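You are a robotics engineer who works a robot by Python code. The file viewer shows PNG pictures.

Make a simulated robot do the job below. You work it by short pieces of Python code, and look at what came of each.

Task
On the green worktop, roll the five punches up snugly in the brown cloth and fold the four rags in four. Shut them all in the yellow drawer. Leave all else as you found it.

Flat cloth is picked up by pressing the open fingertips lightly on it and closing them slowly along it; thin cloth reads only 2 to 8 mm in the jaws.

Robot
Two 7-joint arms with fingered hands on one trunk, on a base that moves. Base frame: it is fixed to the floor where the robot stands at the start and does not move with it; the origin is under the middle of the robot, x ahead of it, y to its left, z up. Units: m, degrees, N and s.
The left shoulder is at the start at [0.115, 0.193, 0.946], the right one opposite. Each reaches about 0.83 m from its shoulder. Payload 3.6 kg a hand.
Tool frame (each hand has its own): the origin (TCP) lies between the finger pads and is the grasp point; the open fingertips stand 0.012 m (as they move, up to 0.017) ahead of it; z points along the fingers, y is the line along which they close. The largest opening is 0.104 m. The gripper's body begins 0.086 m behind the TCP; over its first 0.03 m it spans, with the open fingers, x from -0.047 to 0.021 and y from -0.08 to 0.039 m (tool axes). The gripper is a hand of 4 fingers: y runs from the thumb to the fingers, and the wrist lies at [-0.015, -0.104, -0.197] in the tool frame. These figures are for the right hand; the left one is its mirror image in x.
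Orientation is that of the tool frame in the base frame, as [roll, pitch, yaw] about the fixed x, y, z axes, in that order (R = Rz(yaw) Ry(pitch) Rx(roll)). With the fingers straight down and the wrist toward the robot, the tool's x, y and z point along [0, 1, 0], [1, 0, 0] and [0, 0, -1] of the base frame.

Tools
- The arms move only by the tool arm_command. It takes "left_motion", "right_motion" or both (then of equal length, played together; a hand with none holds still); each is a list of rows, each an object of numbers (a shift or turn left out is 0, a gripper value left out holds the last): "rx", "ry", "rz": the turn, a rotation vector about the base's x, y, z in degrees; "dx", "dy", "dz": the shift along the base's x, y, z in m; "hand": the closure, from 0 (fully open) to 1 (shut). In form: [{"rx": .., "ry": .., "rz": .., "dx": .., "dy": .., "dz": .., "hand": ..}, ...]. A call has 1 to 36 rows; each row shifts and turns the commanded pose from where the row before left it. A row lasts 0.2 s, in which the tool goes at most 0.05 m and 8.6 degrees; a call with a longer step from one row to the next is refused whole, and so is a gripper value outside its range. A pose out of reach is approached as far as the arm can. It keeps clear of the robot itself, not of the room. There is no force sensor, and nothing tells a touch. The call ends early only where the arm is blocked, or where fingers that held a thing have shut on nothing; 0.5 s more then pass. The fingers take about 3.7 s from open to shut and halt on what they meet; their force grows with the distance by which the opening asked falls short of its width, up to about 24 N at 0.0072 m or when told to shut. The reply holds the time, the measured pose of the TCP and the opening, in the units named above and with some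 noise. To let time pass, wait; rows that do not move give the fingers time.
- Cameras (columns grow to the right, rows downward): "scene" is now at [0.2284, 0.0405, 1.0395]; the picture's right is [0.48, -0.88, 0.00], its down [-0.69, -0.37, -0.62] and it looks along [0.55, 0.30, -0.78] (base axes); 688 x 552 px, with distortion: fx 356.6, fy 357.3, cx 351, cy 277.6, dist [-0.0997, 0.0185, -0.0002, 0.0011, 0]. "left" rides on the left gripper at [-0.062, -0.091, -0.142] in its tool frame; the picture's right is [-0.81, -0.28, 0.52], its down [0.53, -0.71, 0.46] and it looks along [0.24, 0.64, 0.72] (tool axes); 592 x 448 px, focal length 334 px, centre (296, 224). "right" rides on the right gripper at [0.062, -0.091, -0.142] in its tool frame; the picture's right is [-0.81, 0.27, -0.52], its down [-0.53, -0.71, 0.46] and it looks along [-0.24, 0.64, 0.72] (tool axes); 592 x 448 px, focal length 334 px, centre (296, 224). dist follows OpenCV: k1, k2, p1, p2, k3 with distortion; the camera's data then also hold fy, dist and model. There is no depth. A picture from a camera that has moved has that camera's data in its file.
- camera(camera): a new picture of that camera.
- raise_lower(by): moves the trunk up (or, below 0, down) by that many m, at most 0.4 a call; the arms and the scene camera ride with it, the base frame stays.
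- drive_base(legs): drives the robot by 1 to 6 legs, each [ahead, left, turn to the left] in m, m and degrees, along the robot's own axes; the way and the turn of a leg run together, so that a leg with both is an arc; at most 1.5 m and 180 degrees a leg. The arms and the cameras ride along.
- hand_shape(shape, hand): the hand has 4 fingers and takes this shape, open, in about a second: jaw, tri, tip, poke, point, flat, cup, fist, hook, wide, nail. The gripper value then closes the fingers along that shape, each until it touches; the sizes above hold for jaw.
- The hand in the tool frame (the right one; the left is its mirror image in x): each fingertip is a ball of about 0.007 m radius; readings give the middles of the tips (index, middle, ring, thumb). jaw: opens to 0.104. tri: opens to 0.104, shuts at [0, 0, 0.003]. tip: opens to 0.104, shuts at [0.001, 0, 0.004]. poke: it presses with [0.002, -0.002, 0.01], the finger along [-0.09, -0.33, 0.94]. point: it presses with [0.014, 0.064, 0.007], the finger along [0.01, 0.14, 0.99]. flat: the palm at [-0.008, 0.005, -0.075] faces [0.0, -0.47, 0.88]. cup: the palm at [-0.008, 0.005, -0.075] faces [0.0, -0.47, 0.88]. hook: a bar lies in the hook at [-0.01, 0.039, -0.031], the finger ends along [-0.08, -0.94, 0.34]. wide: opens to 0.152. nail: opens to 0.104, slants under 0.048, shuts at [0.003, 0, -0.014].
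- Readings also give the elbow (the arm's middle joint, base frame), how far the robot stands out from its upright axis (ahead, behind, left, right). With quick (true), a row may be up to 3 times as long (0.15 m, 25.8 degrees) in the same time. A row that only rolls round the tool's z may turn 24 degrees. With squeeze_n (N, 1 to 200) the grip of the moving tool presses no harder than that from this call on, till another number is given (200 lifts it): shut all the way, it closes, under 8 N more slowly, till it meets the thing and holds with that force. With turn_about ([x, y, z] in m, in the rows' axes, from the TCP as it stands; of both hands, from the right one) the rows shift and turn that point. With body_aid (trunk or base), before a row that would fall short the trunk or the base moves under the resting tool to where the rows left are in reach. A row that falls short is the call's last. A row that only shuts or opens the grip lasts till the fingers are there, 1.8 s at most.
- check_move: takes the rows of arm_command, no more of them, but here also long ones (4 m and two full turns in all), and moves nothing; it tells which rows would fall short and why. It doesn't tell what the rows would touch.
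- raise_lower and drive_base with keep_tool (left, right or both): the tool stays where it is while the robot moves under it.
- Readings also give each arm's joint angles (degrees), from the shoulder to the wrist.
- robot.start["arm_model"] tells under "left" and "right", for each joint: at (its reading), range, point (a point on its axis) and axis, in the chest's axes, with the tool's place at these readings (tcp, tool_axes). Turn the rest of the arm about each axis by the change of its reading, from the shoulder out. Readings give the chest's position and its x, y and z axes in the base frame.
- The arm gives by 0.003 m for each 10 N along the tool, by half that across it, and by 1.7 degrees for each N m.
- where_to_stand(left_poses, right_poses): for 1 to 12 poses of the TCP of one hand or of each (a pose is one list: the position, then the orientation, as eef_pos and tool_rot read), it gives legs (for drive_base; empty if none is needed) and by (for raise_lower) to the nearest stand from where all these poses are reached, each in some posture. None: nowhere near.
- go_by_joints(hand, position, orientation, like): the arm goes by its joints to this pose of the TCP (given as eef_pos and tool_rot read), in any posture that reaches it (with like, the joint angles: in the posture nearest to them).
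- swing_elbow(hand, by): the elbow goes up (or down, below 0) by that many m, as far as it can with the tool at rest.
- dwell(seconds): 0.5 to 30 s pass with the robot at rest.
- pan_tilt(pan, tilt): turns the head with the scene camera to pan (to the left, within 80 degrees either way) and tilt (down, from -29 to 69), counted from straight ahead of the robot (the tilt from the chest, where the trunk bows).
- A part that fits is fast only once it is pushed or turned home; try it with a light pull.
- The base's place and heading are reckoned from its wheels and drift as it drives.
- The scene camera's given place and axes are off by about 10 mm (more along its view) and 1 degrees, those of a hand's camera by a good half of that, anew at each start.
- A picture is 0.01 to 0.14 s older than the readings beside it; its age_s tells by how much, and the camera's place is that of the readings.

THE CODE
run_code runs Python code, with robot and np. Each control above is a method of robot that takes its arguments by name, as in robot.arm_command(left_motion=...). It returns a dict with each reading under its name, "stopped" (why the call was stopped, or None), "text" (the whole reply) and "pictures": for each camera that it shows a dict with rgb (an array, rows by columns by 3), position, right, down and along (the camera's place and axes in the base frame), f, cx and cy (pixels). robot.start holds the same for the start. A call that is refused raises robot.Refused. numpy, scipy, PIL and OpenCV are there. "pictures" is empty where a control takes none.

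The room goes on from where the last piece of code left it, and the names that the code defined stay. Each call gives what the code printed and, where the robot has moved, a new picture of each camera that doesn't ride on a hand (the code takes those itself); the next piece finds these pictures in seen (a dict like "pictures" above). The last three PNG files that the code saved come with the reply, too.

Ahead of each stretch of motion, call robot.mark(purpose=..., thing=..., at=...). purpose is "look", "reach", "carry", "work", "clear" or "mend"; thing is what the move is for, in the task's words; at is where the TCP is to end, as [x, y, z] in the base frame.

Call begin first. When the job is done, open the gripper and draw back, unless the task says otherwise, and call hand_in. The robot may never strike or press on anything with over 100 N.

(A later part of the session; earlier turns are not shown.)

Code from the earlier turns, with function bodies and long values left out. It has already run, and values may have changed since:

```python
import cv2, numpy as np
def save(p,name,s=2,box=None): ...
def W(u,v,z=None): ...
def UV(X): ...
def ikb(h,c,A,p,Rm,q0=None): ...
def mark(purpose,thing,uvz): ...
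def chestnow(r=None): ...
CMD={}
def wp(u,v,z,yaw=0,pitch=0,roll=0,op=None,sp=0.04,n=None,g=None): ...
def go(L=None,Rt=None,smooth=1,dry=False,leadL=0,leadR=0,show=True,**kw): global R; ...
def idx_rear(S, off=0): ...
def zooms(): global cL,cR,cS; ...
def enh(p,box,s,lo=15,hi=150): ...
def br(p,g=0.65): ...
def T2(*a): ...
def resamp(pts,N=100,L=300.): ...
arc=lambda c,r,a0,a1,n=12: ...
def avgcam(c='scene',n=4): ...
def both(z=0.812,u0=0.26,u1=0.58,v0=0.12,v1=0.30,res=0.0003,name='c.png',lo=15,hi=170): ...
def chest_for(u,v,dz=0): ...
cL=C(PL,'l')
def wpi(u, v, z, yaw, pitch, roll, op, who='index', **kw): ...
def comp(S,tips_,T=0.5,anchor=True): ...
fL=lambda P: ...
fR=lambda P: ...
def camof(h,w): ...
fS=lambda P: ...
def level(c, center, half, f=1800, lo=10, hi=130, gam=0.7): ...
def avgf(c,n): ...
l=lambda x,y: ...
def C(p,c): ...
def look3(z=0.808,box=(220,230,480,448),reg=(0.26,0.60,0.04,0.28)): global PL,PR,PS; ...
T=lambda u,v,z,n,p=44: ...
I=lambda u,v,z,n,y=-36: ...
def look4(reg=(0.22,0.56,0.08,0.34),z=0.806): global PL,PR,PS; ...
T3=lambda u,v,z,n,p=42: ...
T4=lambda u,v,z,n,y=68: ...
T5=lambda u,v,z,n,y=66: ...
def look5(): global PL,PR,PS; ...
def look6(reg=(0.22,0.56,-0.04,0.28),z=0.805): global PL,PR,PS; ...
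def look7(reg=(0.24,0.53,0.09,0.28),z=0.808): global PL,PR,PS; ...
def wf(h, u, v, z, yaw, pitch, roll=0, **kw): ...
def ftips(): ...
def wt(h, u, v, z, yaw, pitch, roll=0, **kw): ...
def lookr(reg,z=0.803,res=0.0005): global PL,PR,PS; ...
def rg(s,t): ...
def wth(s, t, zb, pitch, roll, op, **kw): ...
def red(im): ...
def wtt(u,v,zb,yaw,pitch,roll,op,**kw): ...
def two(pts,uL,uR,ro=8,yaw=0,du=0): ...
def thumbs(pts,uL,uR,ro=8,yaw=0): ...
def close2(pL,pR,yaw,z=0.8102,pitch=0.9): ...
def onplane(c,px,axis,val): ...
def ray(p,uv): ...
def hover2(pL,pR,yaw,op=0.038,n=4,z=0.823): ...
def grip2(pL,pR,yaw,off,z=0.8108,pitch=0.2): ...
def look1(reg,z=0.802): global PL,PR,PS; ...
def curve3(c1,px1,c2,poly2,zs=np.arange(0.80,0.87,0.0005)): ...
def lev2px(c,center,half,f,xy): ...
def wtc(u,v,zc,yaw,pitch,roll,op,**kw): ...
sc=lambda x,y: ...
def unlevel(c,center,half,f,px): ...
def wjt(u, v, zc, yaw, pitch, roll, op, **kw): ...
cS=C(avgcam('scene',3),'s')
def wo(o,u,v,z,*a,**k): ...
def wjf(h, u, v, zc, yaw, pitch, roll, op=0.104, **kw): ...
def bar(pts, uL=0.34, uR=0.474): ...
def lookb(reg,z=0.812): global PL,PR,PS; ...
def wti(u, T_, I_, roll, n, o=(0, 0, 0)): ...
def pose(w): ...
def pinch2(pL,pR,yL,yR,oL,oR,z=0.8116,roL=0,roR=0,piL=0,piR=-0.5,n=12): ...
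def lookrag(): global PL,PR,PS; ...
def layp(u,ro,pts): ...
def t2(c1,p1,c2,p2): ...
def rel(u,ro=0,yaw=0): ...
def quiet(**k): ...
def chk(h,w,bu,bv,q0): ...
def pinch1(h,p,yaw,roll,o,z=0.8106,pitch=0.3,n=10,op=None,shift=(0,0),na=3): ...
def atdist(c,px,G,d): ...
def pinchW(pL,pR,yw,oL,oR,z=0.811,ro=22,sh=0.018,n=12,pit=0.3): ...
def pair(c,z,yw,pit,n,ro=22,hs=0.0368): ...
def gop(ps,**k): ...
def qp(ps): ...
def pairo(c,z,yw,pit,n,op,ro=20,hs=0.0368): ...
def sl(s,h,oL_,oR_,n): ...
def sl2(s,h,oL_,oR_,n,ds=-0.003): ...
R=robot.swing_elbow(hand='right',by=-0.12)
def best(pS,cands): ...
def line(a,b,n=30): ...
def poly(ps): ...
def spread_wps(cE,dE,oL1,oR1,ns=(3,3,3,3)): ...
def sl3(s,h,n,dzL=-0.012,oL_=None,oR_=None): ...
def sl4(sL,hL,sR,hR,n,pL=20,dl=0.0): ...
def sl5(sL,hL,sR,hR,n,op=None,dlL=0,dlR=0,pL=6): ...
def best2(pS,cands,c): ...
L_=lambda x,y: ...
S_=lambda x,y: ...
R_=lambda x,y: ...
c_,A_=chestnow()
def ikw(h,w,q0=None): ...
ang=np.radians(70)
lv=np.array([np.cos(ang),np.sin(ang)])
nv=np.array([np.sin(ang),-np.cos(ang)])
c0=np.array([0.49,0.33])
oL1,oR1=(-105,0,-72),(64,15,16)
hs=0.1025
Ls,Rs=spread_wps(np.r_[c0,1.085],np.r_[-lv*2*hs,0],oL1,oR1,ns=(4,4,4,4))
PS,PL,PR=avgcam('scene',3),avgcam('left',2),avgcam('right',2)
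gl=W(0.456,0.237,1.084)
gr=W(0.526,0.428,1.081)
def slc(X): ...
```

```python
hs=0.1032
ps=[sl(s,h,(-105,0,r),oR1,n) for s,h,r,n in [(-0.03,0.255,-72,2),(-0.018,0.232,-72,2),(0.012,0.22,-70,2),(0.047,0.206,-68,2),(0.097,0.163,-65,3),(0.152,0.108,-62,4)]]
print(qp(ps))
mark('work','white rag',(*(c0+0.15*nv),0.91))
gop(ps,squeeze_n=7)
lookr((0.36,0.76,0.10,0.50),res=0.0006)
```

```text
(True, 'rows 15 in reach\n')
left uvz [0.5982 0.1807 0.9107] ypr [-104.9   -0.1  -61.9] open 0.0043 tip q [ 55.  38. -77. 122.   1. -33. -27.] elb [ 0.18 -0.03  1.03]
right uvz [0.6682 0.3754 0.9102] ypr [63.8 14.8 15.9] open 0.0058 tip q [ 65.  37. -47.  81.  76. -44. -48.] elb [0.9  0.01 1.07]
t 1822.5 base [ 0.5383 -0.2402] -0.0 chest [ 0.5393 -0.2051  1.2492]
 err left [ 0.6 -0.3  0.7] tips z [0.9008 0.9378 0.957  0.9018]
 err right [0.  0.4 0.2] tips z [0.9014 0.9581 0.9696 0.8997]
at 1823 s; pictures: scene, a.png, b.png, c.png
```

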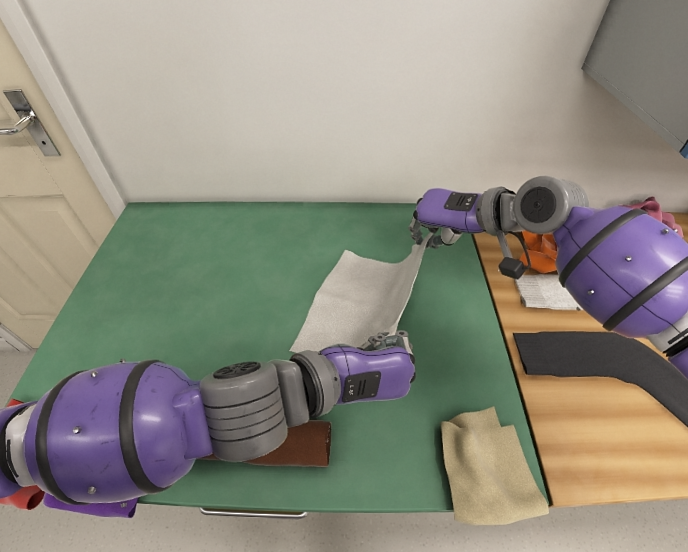

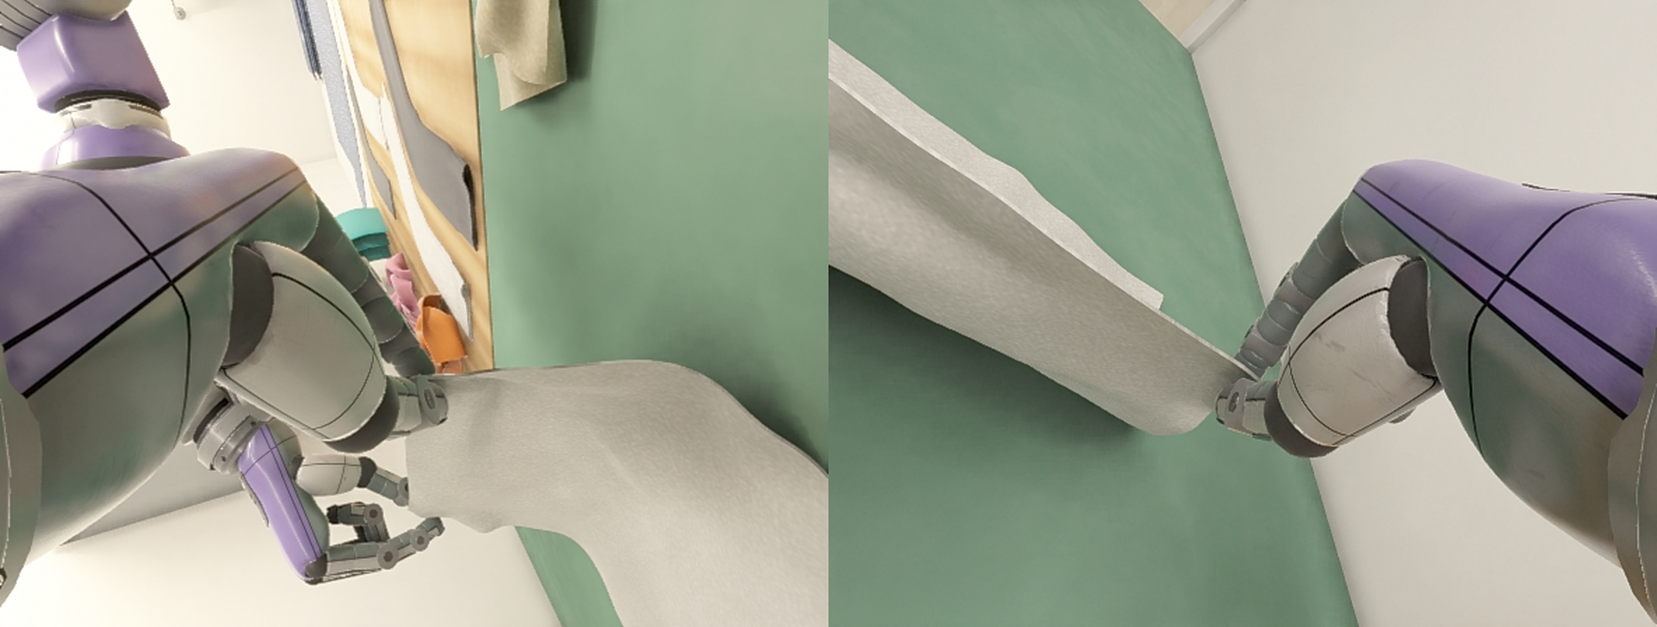

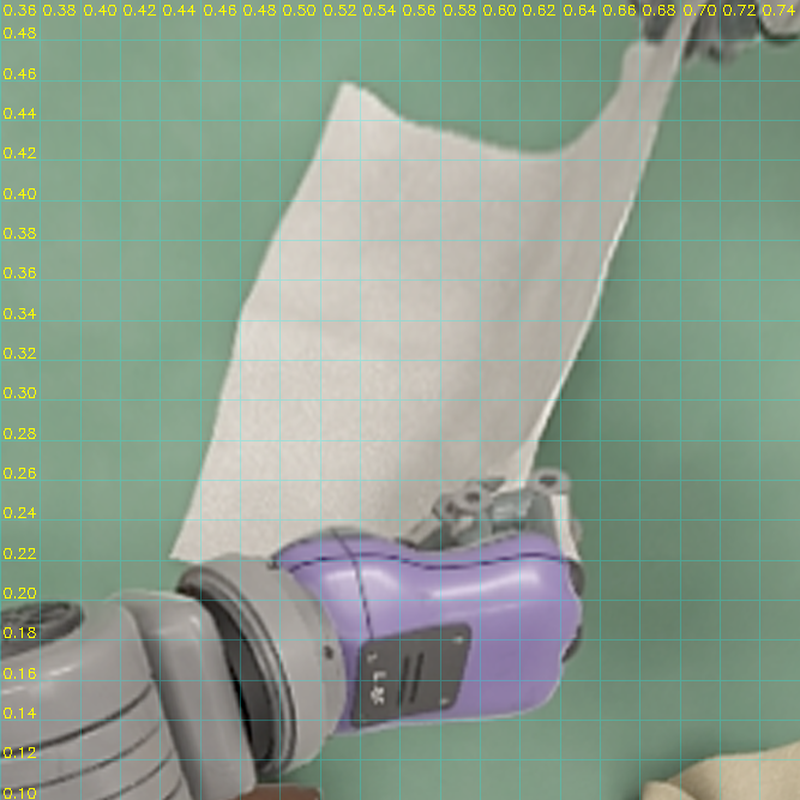

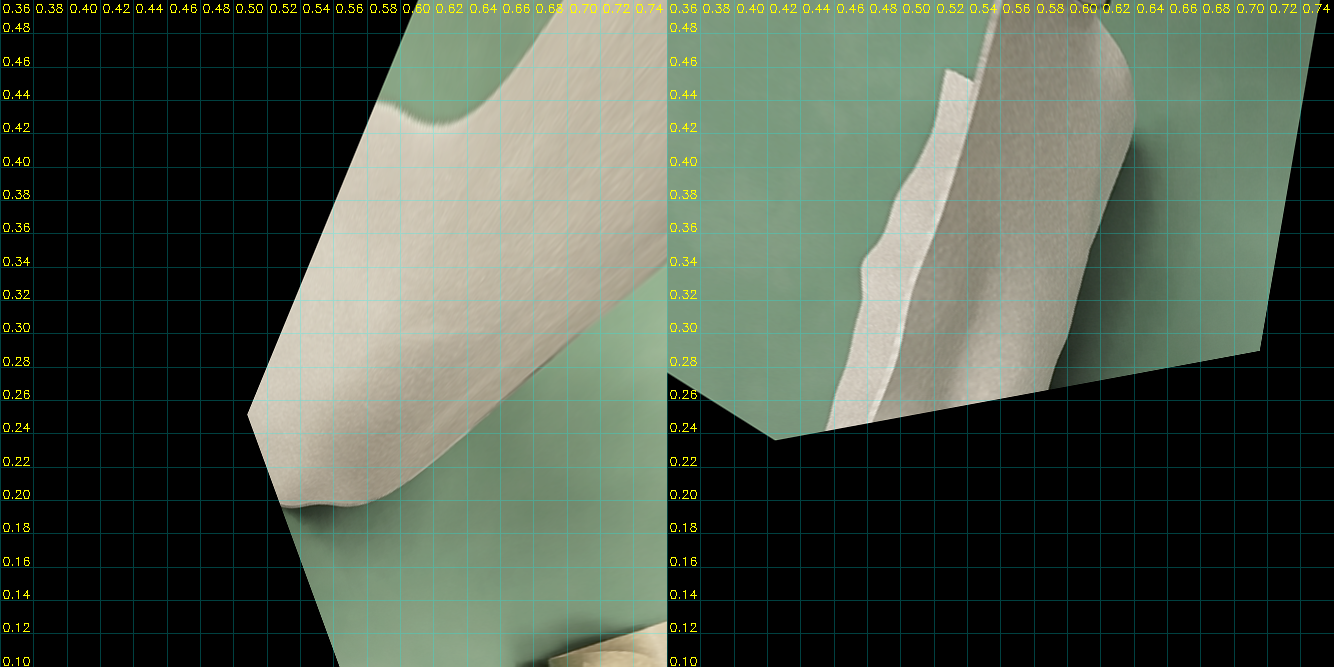

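```python
N_=np.array([0.445,0.222]);F_=np.array([0.532,0.453]);lv=(F_-N_)/np.linalg.norm(F_-N_);nv=np.array([lv[1],-lv[0]])
for h in ('left','right'):
    d=UV(CMD[h][0])[:2]-N_;print(h,d@lv,d@nv)
def sl6(s,h,oL_,n,pR=15,op=None,dsL=0.0):
    return wp(*(N_+0.019*lv+(s+dsL)*nv),0.802+h,*oL_,n=n,op=op),wp(*(N_+0.2265*lv+s*nv),0.802+h,64,pR,16,n=n,op=op)
ps=[sl6(0.146,0.089,(-100,2,-55),2),sl6(0.114,0.084,(-88,8,-44),3,13),sl6(0.064,0.06,(-70,16,-31),4,10),sl6(0.021,0.029,(-58,21,-22),4,6)]
print(qp(ps))
mark('work','white rag',(*(N_+0.12*lv+0.02*nv),0.83))
gop(ps,squeeze_n=7)
lookr((0.36,0.70,0.14,0.48),res=0.0005)
```

```text
left 0.015427683983722285 0.15718605864996274
right 0.22181490623499509 0.15488943255856658
(True, 'rows 13 in reach\n')
left uvz [0.4714 0.2321 0.8317] ypr [-58.   20.9 -21.7] open 0.0046 tip q [ 38.  43. -52. 110.  14. -27.   6.] elb [ 0.15 -0.1   1.01]
right uvz [0.5443 0.4265 0.8307] ypr [64.2  5.8 16.2] open 0.0058 tip q [ 75.   8. -55.  44.  66. -40. -52.] elb [0.75 0.08 1.07]
t 1825.6 base [ 0.5383 -0.2402] -0.0 chest [ 0.5395 -0.2052  1.2492]
 err left [ 0.  -0.3  0.7] tips z [0.8233 0.877  0.8895 0.821 ]
 err right [-0.2 -0.1 -0.3] tips z [0.8207 0.8805 0.8928 0.8213]
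at 1826 s; pictures: scene, a.png, b.png, c.png
```

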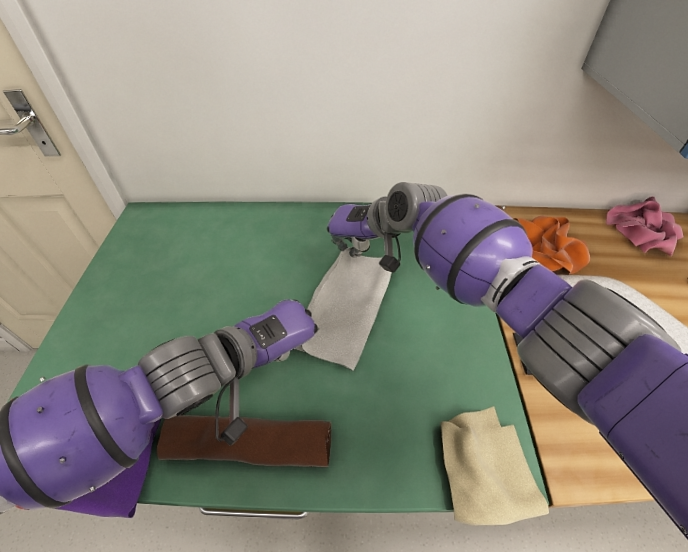

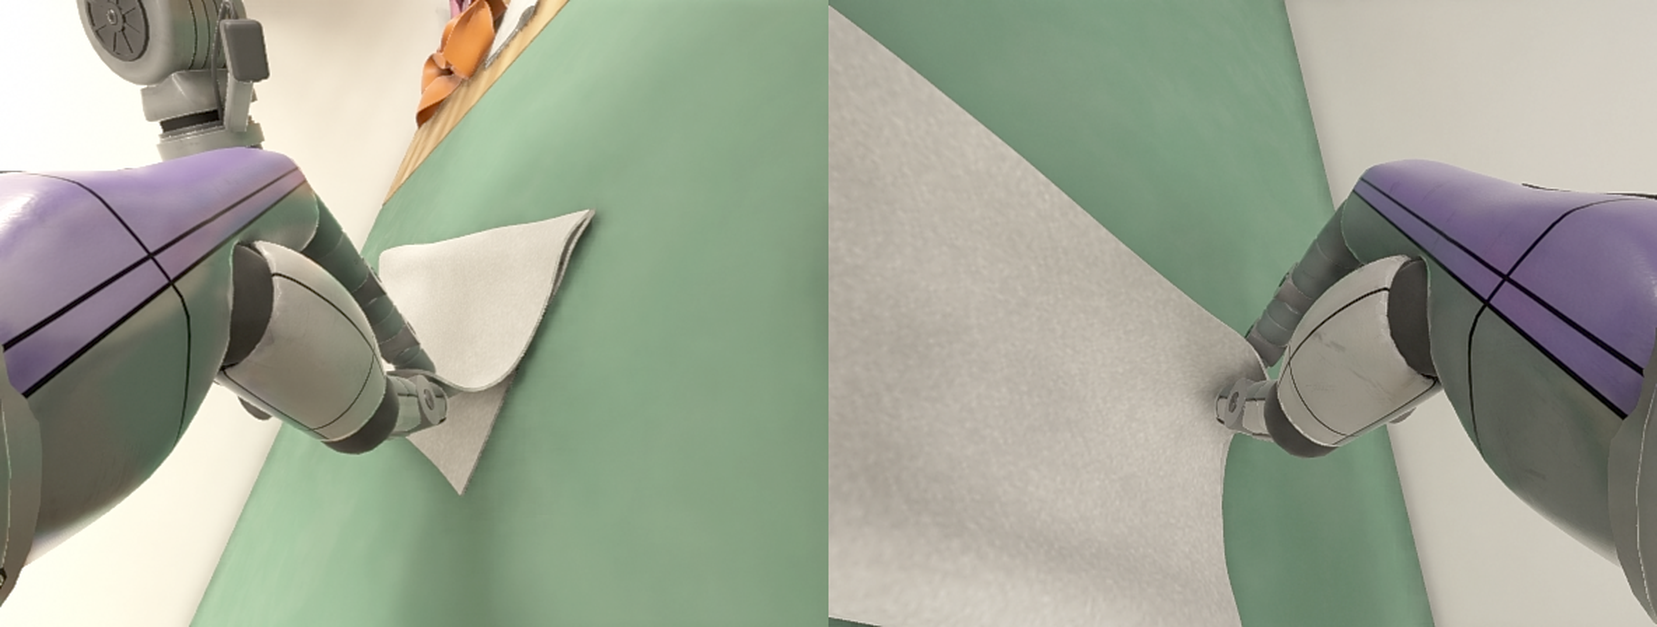

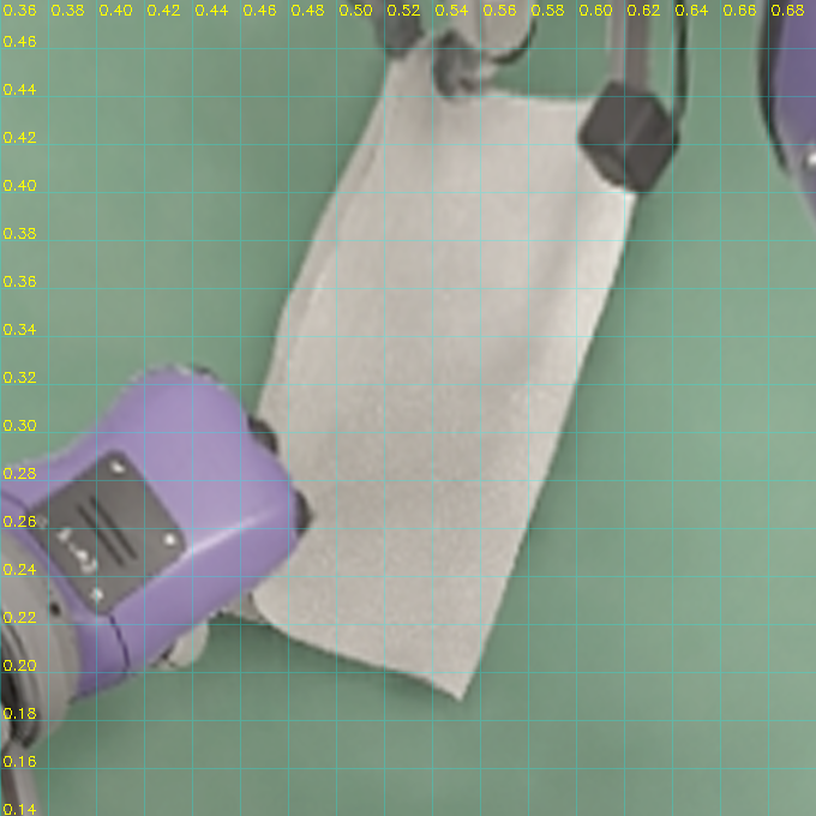

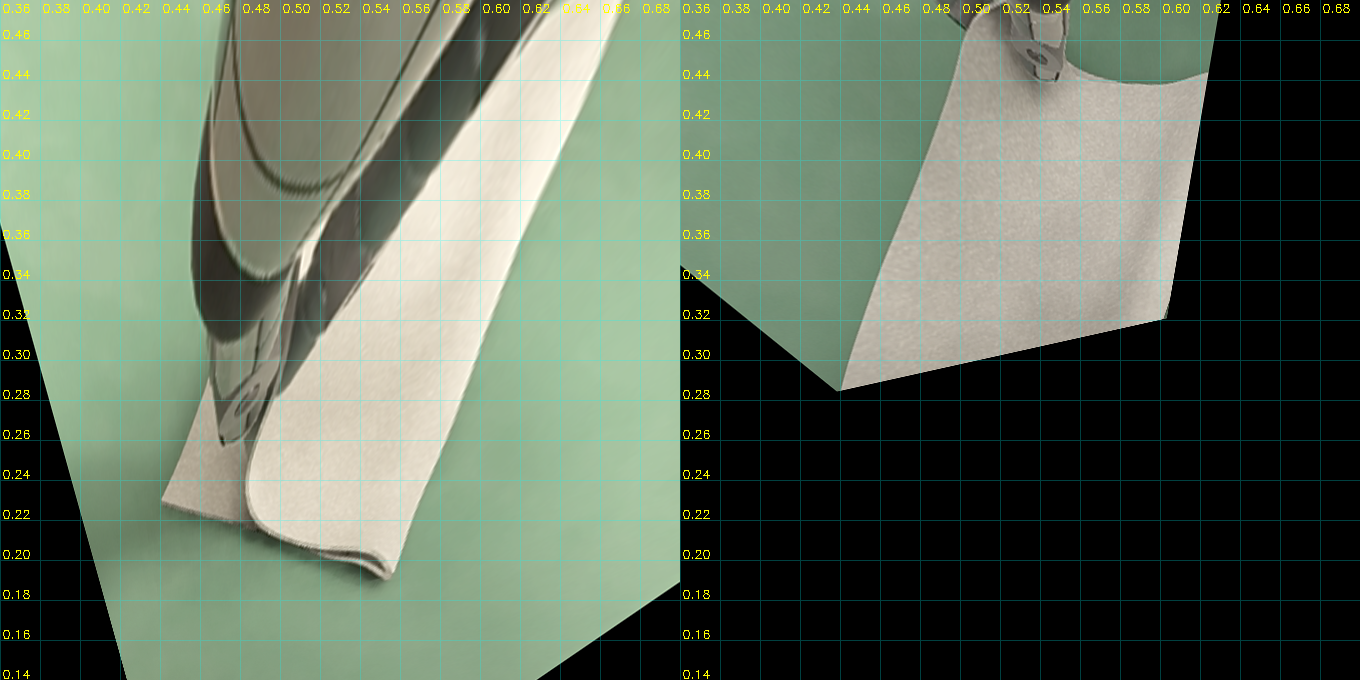

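```python
def sl7(s,h,n,op=None,oL_=(-58,16,-20),dl=0.0):
    return wp(*(N_+(0.022+dl)*lv+(s-0.002)*nv),0.802+h,*oL_,n=n,op=op),wp(*(N_+0.2285*lv+s*nv),0.802+h,64,6,16,n=n,op=op)
ps=[sl7(0.018,0.022,2),sl7(0.007,0.022,6,op=0.024,oL_=(-58,12,-20),dl=-0.004)]
ps2=[sl7(-0.015,0.024,2,op=0.026,oL_=(-58,10,-18),dl=-0.01),sl7(-0.035,0.052,2,op=0.034,oL_=(-54,8,-12),dl=-0.012)]
Ls=[p[0] for p in ps2]+[wp(0.455,0.29,0.875,-36,4,6,op=0.05,n=4),wp(0.507,0.331,0.845,-19.5,0.3,23,op=0.056,n=4)]
Rs=[p[1] for p in ps2]+[wp(0.565,0.40,0.90,26,4,-4,op=0.05,n=6),wp(0.578,0.306,0.845,-19.5,0.3,-23,op=0.056,n=7)]
print(qp(ps),quiet(L=[p[0] for p in ps]+Ls,Rt=[p[1] for p in ps]+Rs))
mark('clear','white rag',(*(N_+0.12*lv-0.035*nv),0.855))
try: gop(ps,smooth=0,squeeze_n=7,show=False)
except RuntimeError as e: print(e)
gop(ps2,squeeze_n=7)
lookr((0.36,0.70,0.14,0.48),res=0.0005)
```

```text
(True, 'rows 8 in reach\n') (True, 'rows 25 in reach\n')
left uvz [0.4137 0.2442 0.855 ] ypr [-54.    7.9 -11.9] open 0.0313 tip q [ 56.  52. -61. 110.  44. -39.  -0.] elb [ 0.12 -0.05  1.08]
right uvz [0.493  0.4482 0.8541] ypr [64.1  5.8 16.3] open 0.0342 tip q [ 85.  -4. -66.  22.  82. -35. -59.] elb [0.68 0.1  1.12]
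t 1828.8 base [ 0.5383 -0.2402] -0.0 chest [ 0.5394 -0.2055  1.2498]
 err left [-0.2 -0.2  1. ] tips z [0.8479 0.8948 0.9058 0.8414]
 err right [0.2 0.1 0.1] tips z [0.8464 0.8937 0.9057 0.8418]
at 1829 s; pictures: scene, a.png, b.png, c.png
```

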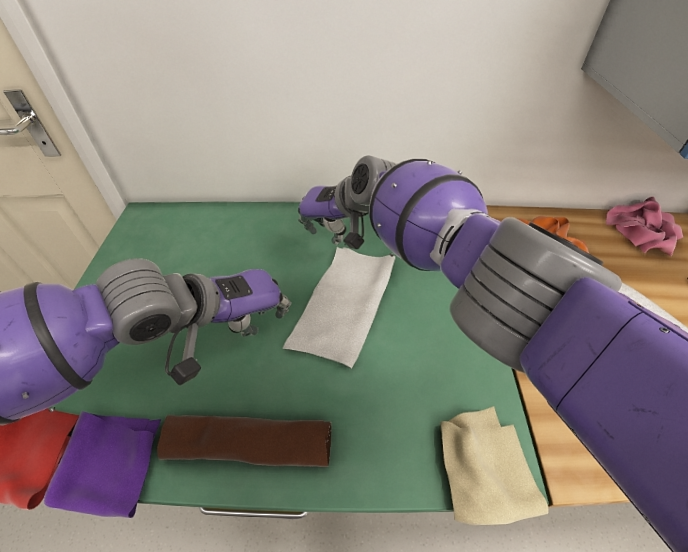

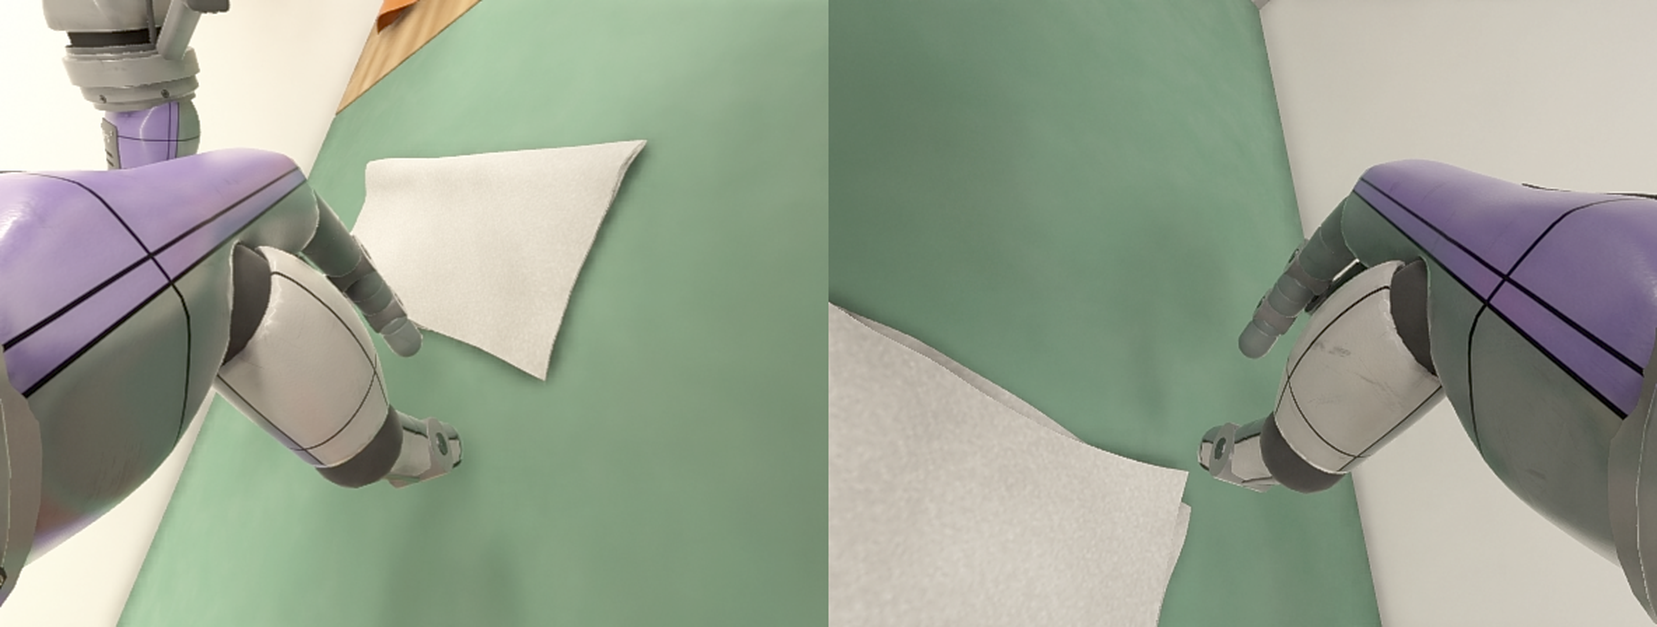

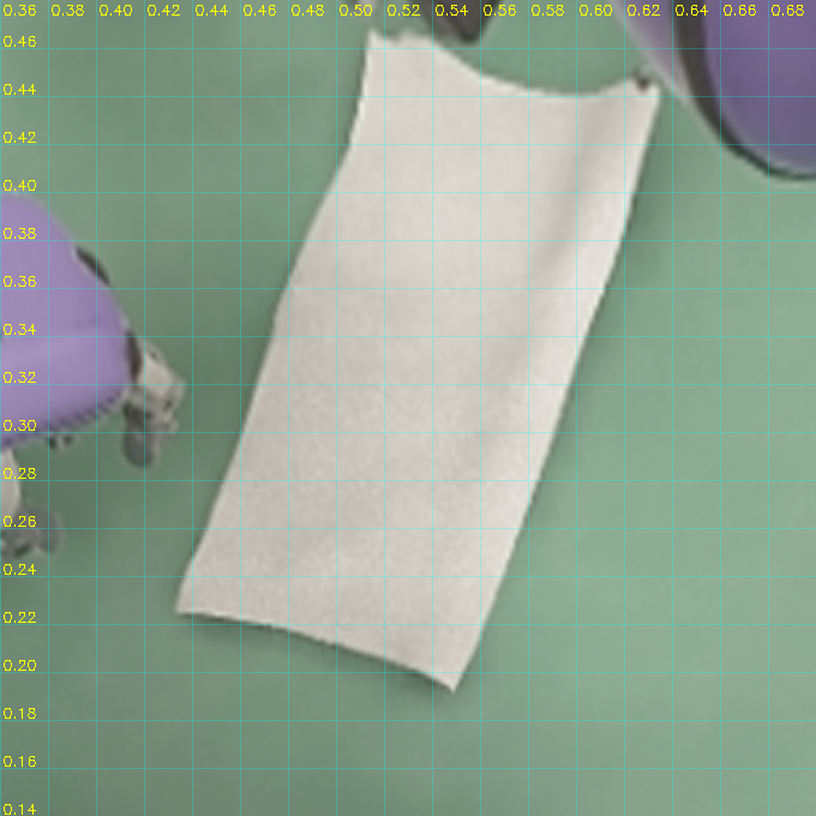

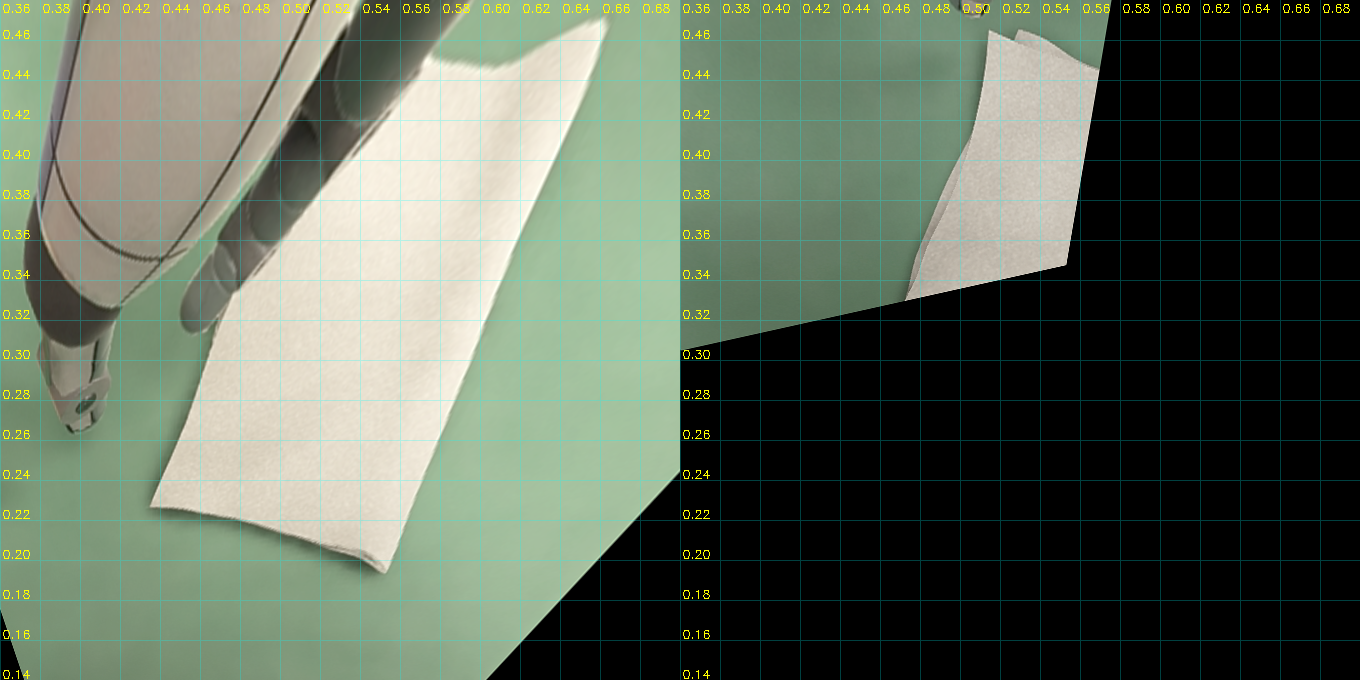

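```python
yw=-18;pL=np.array([0.4955,0.340]);pR=np.array([0.571,0.3162])
Ls=[wp(0.44,0.28,0.875,-38,5,4,op=0.044,n=5),wp(0.475,0.33,0.865,-22,1,19,op=0.058,n=5),wp(*pL,0.84,yw,0.3,23,n=3)]
Rs=[wp(0.545,0.42,0.895,32,4,0,op=0.046,n=5),wp(0.585,0.335,0.872,-6,1,-17,op=0.058,n=5),wp(*pR,0.842,yw,0.3,-23,n=3)]
print(quiet(L=Ls,Rt=Rs))
mark('reach','white rag',(0.533,0.328,0.84))
go(L=Ls,Rt=Rs,squeeze_n=7);ftips()
lookr((0.36,0.70,0.14,0.48),res=0.0005)
```

```text
(True, 'rows 13 in reach\n')
left uvz [0.4957 0.3399 0.8404] ypr [-18.3   0.1  23.4] open 0.0574 tip q [ 64.  27. -53.  76.  58. -46.  21.] elb [0.23 0.02 1.04]
right uvz [0.5704 0.3167 0.8421] ypr [-18.1   0.4 -23.2] open 0.0565 tip q [ 58.  26. -60.  95.  12. -64.  87.] elb [0.85 0.   1.02]
t 1831.9 base [ 0.5383 -0.2402] -0.0 chest [ 0.5393 -0.2052  1.2494]
 err left [ 0.2 -0.1  0.4] tips z [0.8294 0.8736 0.8744 0.8311]
 err right [-0.6  0.5  0.1] tips z [0.8312 0.8751 0.8755 0.8318]
left [[0.5089, 0.373, 0.8364], [0.4703, 0.3449, 0.8806], [0.4509, 0.3471, 0.8814], [0.4858, 0.3045, 0.8381]]
right [[0.5796, 0.3516, 0.8382], [0.5943, 0.3047, 0.8821], [0.6105, 0.2958, 0.8825], [0.5579, 0.2824, 0.8388]]
at 1832 s; pictures: scene, a.png, b.png, c.png
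```

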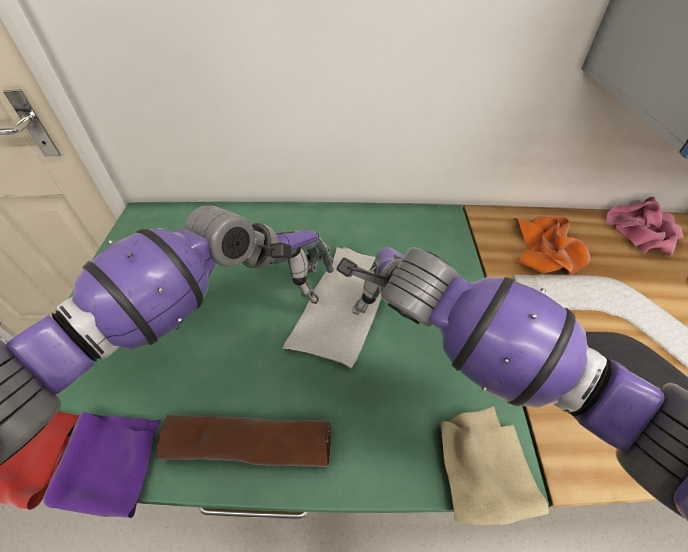

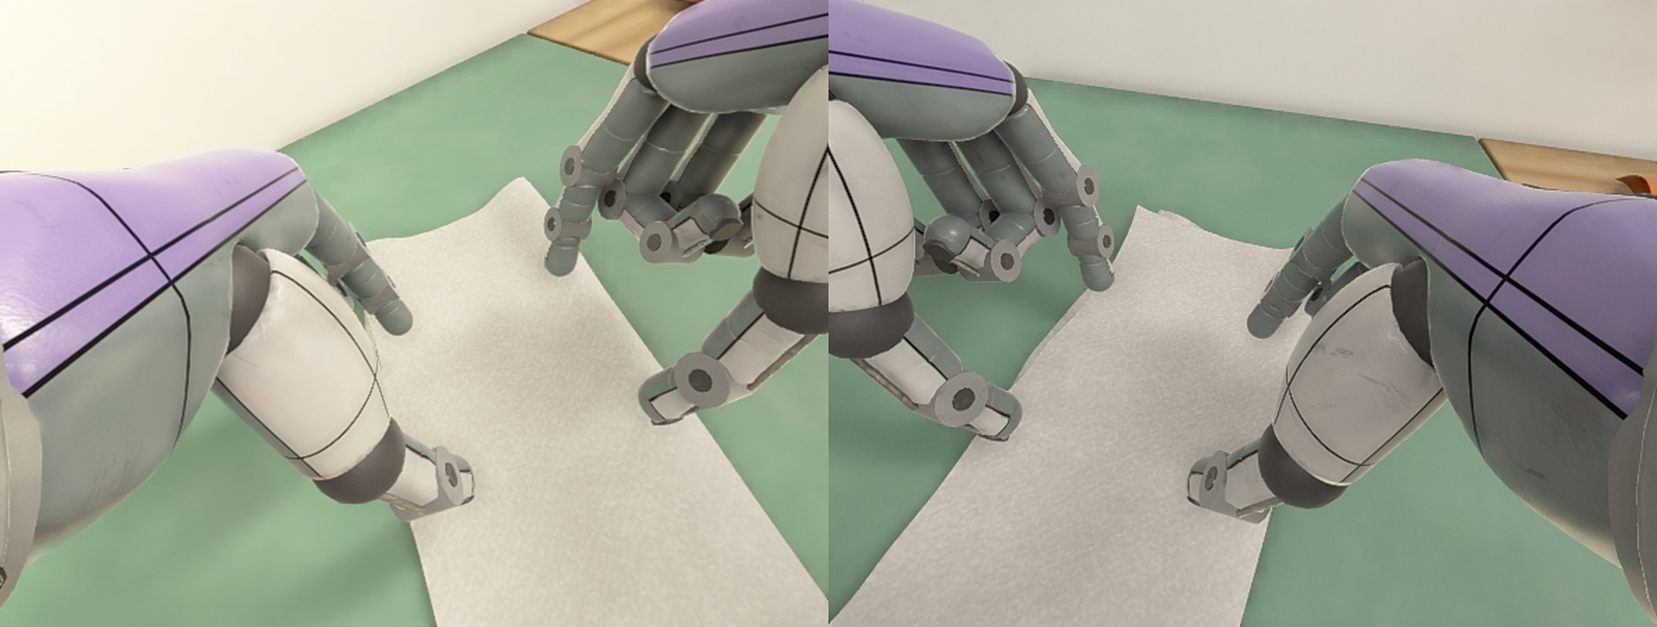

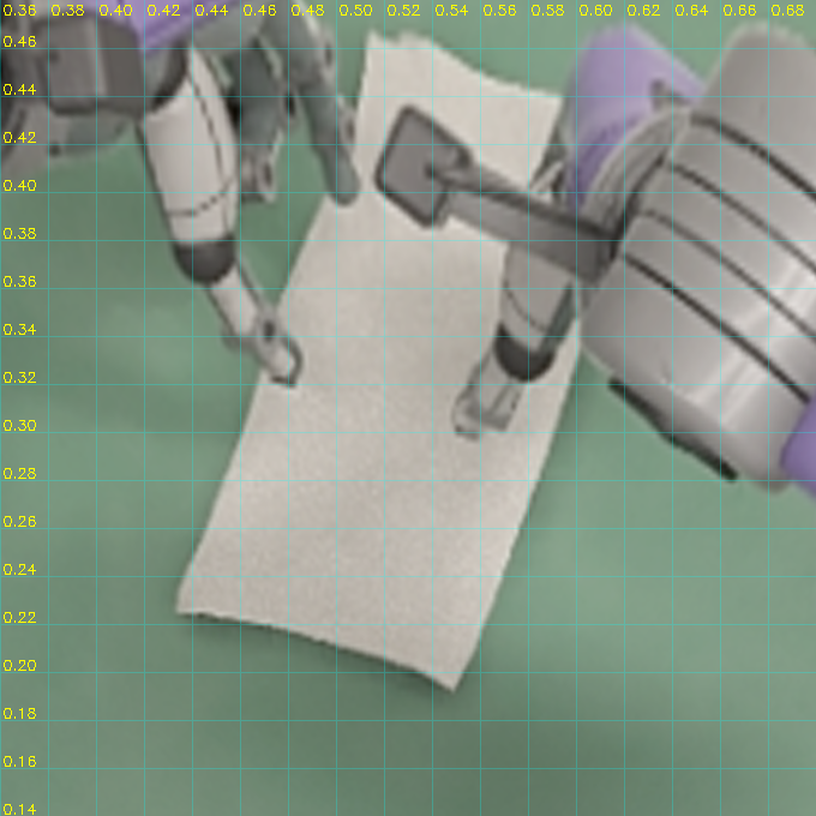

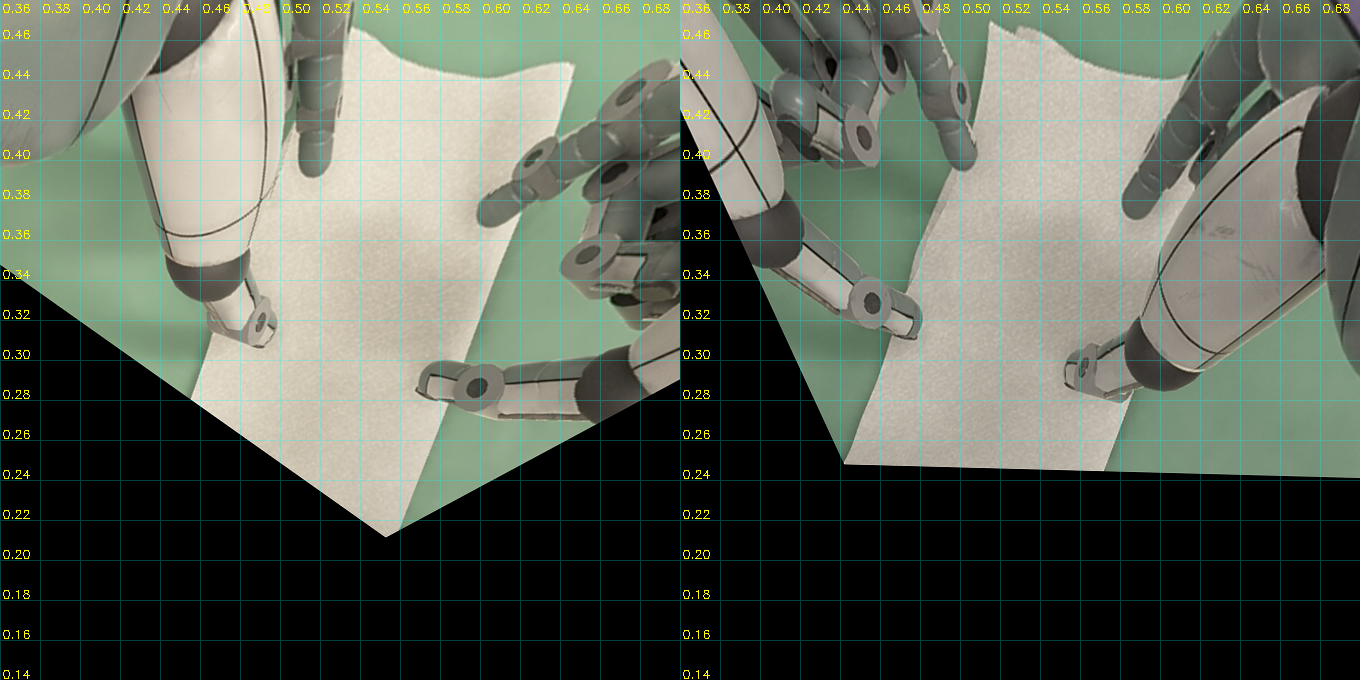

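```python
oL=np.array([0.0002,-0.0001,0.0004]);oR=np.array([-0.0006,0.0005,0.0001])
mark('reach','white rag',(0.533,0.328,0.811))
pinchW(pL,pR,yw,oL,oR,z=0.8108,ro=23,sh=0.023,n=15)
a,b=UV(CMD['left'][0]),UV(CMD['right'][0]);cc=(a+b)[:2]/2;hs2=np.linalg.norm((a-b)[:2])/2;print(cc,hs2,np.degrees(np.arctan2(*(b-a)[1::-1])))
PL,PR=avgcam('left',1),avgcam('right',1);im0=np.hstack([br(PL)['rgb'],br(PR)['rgb']])
mark('work','white rag',(*cc,0.87))
go(L=[wp(*a[:2],0.83,yw,2,23,n=3),wp(*a[:2],0.87,yw,7,23,n=3)],Rt=[wp(*b[:2],0.83,yw,2,-23,n=3),wp(*b[:2],0.87,yw,7,-23,n=3)],squeeze_n=7)
lookr((0.36,0.70,0.14,0.48),res=0.0005);save(br(PS),'b.png',5,(260,200,420,380));save(im0,'c.png',1.4)
```

```text
left [[0.5088, 0.3733, 0.8094], [0.4702, 0.3452, 0.8536], [0.4508, 0.3474, 0.8544], [0.4857, 0.3047, 0.8111]]
right [[0.581, 0.3509, 0.8086], [0.5958, 0.3039, 0.8525], [0.612, 0.2951, 0.8529], [0.558, 0.282, 0.8101]]
left uvz [0.5026 0.3614 0.8125] ypr [-18.3   0.2  23.4] open 0.009 tip q [ 65.  21. -54.  63.  62. -42.  12.] elb [0.26 0.04 1.04]
right uvz [0.5777 0.3371 0.8118] ypr [-18.1   0.4 -23.1] open 0.0099 tip q [ 59.  24. -61.  85.  12. -57.  86.] elb [0.84 0.01 1.02]
t 1837.2 base [ 0.5383 -0.2402] -0.0 chest [ 0.5393 -0.2057  1.2493]
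 err left [ 0.2 -0.6  1.4] tips z [0.8038 0.8556 0.8556 0.8048]
 err right [-1.  -0.5  0.4] tips z [0.8024 0.854  0.8537 0.8036]
left [[0.5077, 0.3679, 0.8108], [0.4728, 0.3684, 0.8626], [0.4549, 0.3732, 0.8626], [0.5026, 0.3526, 0.8118]]
right [[0.5785, 0.3463, 0.8094], [0.6046, 0.3251, 0.861], [0.6215, 0.3169, 0.8607], [0.5734, 0.3299, 0.8106]]
[0.5406 0.3498] 0.040053245811045045 -17.733772156978418
left uvz [0.5021 0.3613 0.8697] ypr [-18.2   6.8  22.9] open 0.0084 tip q [ 64.  27. -53.  77.  56. -42.  21.] elb [0.22 0.03 1.05]
right uvz [0.5787 0.337  0.8693] ypr [-18.2   6.9 -23.1] open 0.0093 tip q [ 60.  27. -61.  96.   8. -64.  88.] elb [0.85 0.01 1.03]
t 1839.0 base [ 0.5383 -0.2402] -0.0 chest [ 0.5394 -0.2056  1.2498]
 err left [-0.3 -0.6 -0.3] tips z [0.8619 0.9125 0.9125 0.8607]
 err right [-0.  -0.6 -0.7] tips z [0.8609 0.9081 0.9085 0.8602]
at 1839 s; pictures: scene, a.png, b.png, c.png
```

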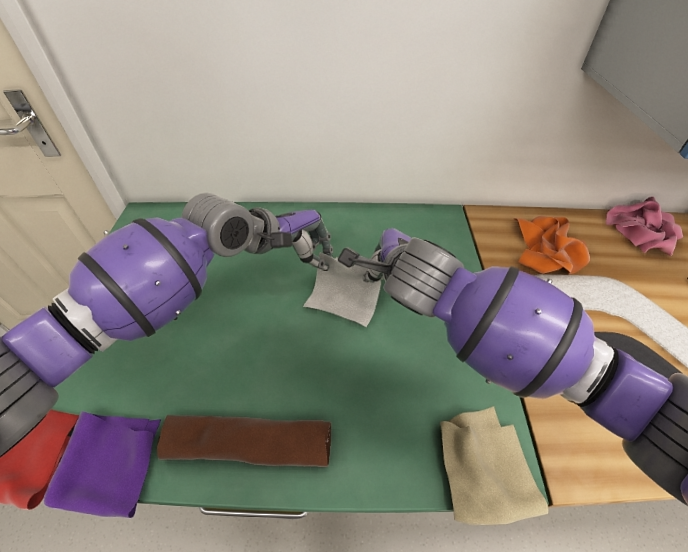

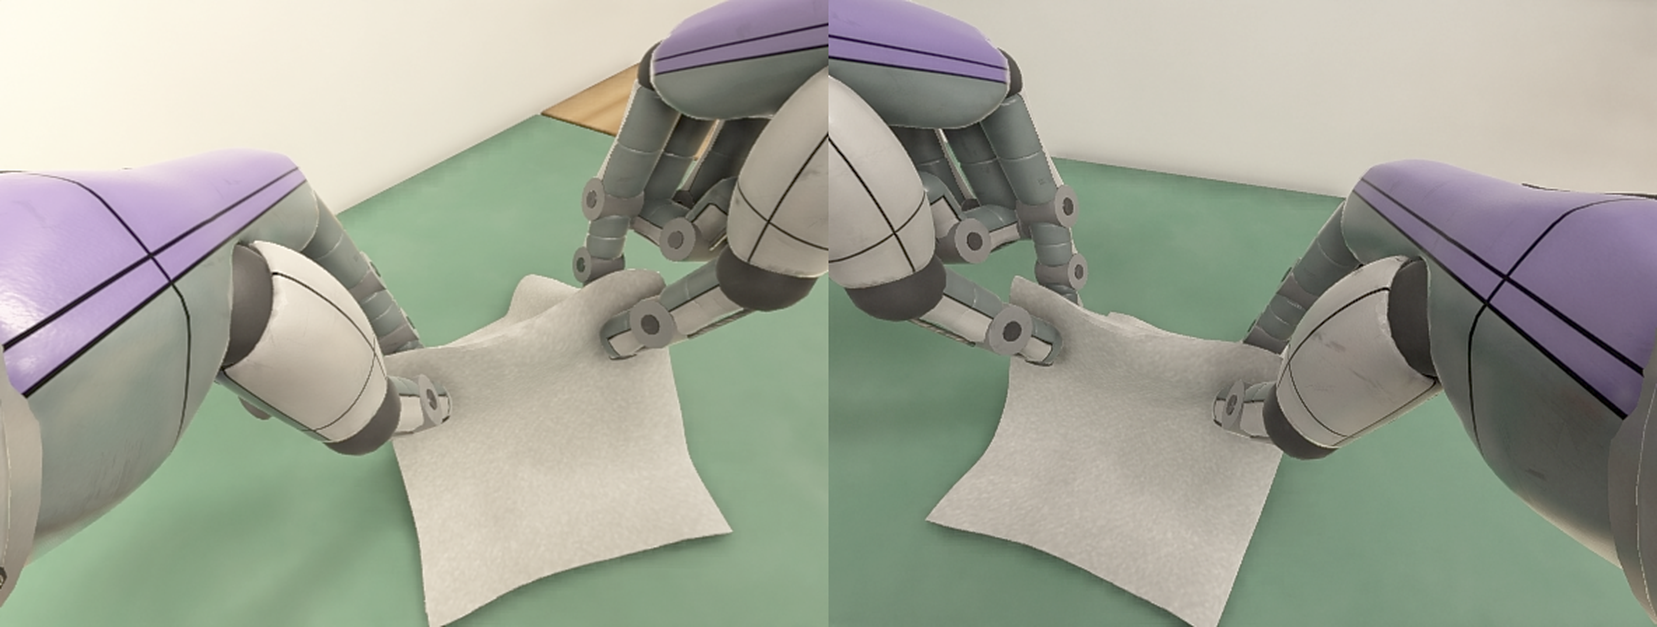

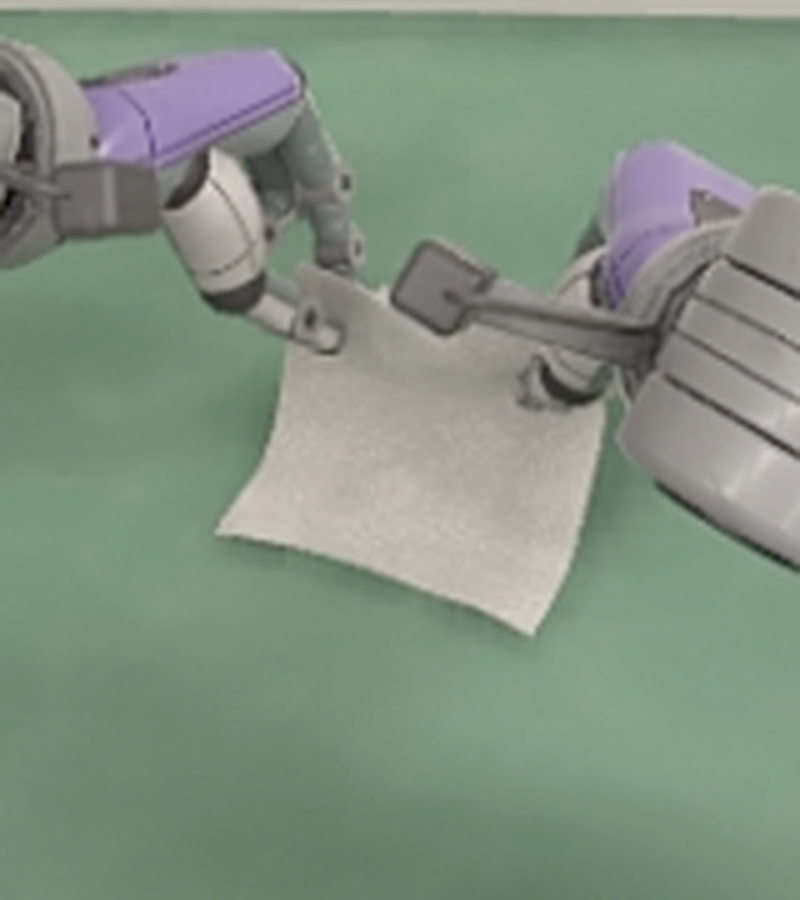

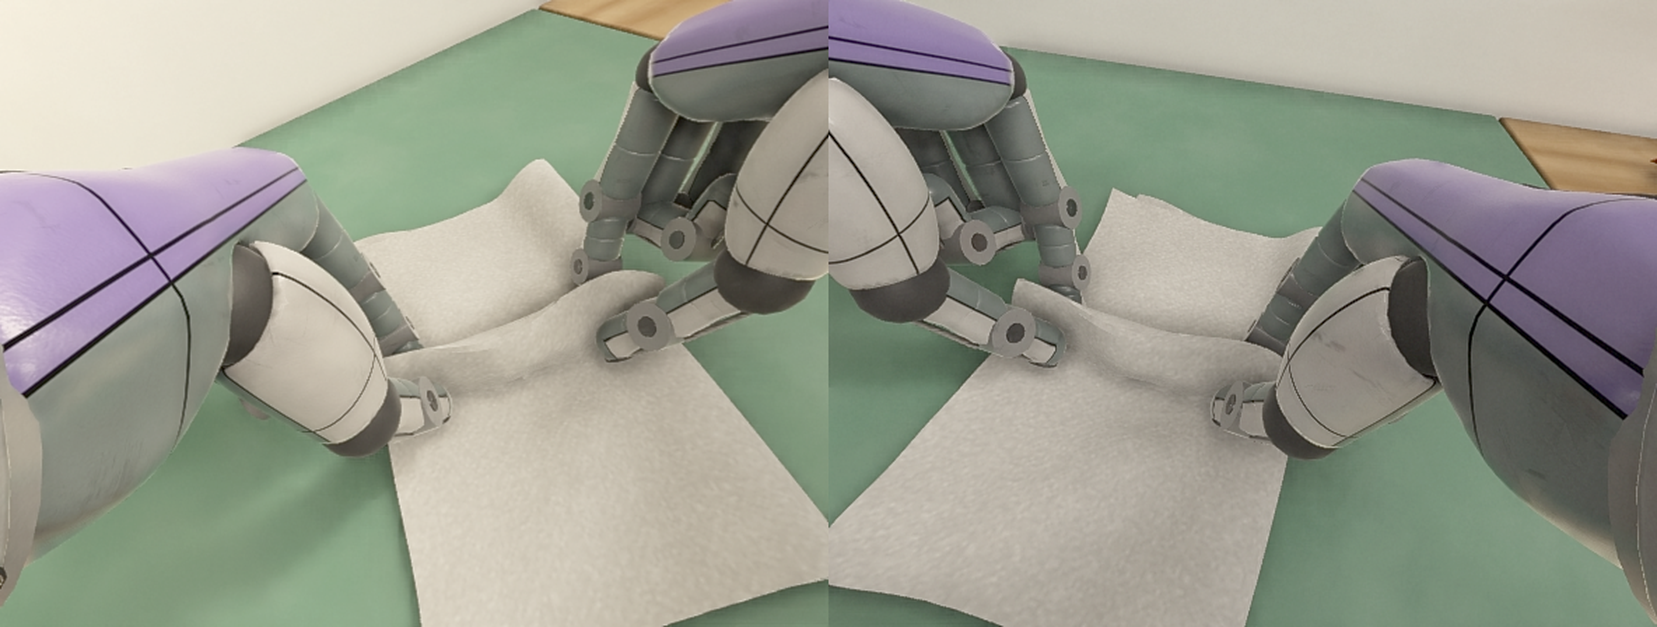

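```python
ps=[pair((0.545,0.345),0.91,-17,14,3,ro=23,hs=0.040),pair((0.57,0.328),0.934,-9,24,3,ro=22,hs=0.040),pair((0.60,0.305),0.936,0,32,3,ro=21,hs=0.040)]
print(qp(ps))
mark('work','white rag',(0.60,0.305,0.936))
gop(ps,squeeze_n=7)
lookr((0.46,0.80,0.14,0.48),res=0.0005);save(br(PS),'c.png',5,(300,170,460,350))
```

```text
(True, 'rows 9 in reach\n')
left uvz [0.5598 0.3045 0.9365] ypr [-0.1 32.  21. ] open 0.007 tip q [ 36.  15. -39. 110. -14. -48.  54.] elb [ 0.29 -0.08  0.95]
right uvz [0.6399 0.3049 0.9353] ypr [  0.1  31.9 -21. ] open 0.0093 tip q [ 52.  49. -60. 115. -13. -41.  90.] elb [ 0.95 -0.06  1.06]
t 1841.6 base [ 0.5383 -0.2402] -0.0 chest [ 0.5392 -0.205   1.2492]
 err left [-0.2 -0.5  0.5] tips z [0.9326 0.9717 0.9718 0.9243]
 err right [-0.1 -0.1 -0.7] tips z [0.9309 0.9669 0.9665 0.9229]
at 1843 s; pictures: scene, a.png, b.png, c.png
```

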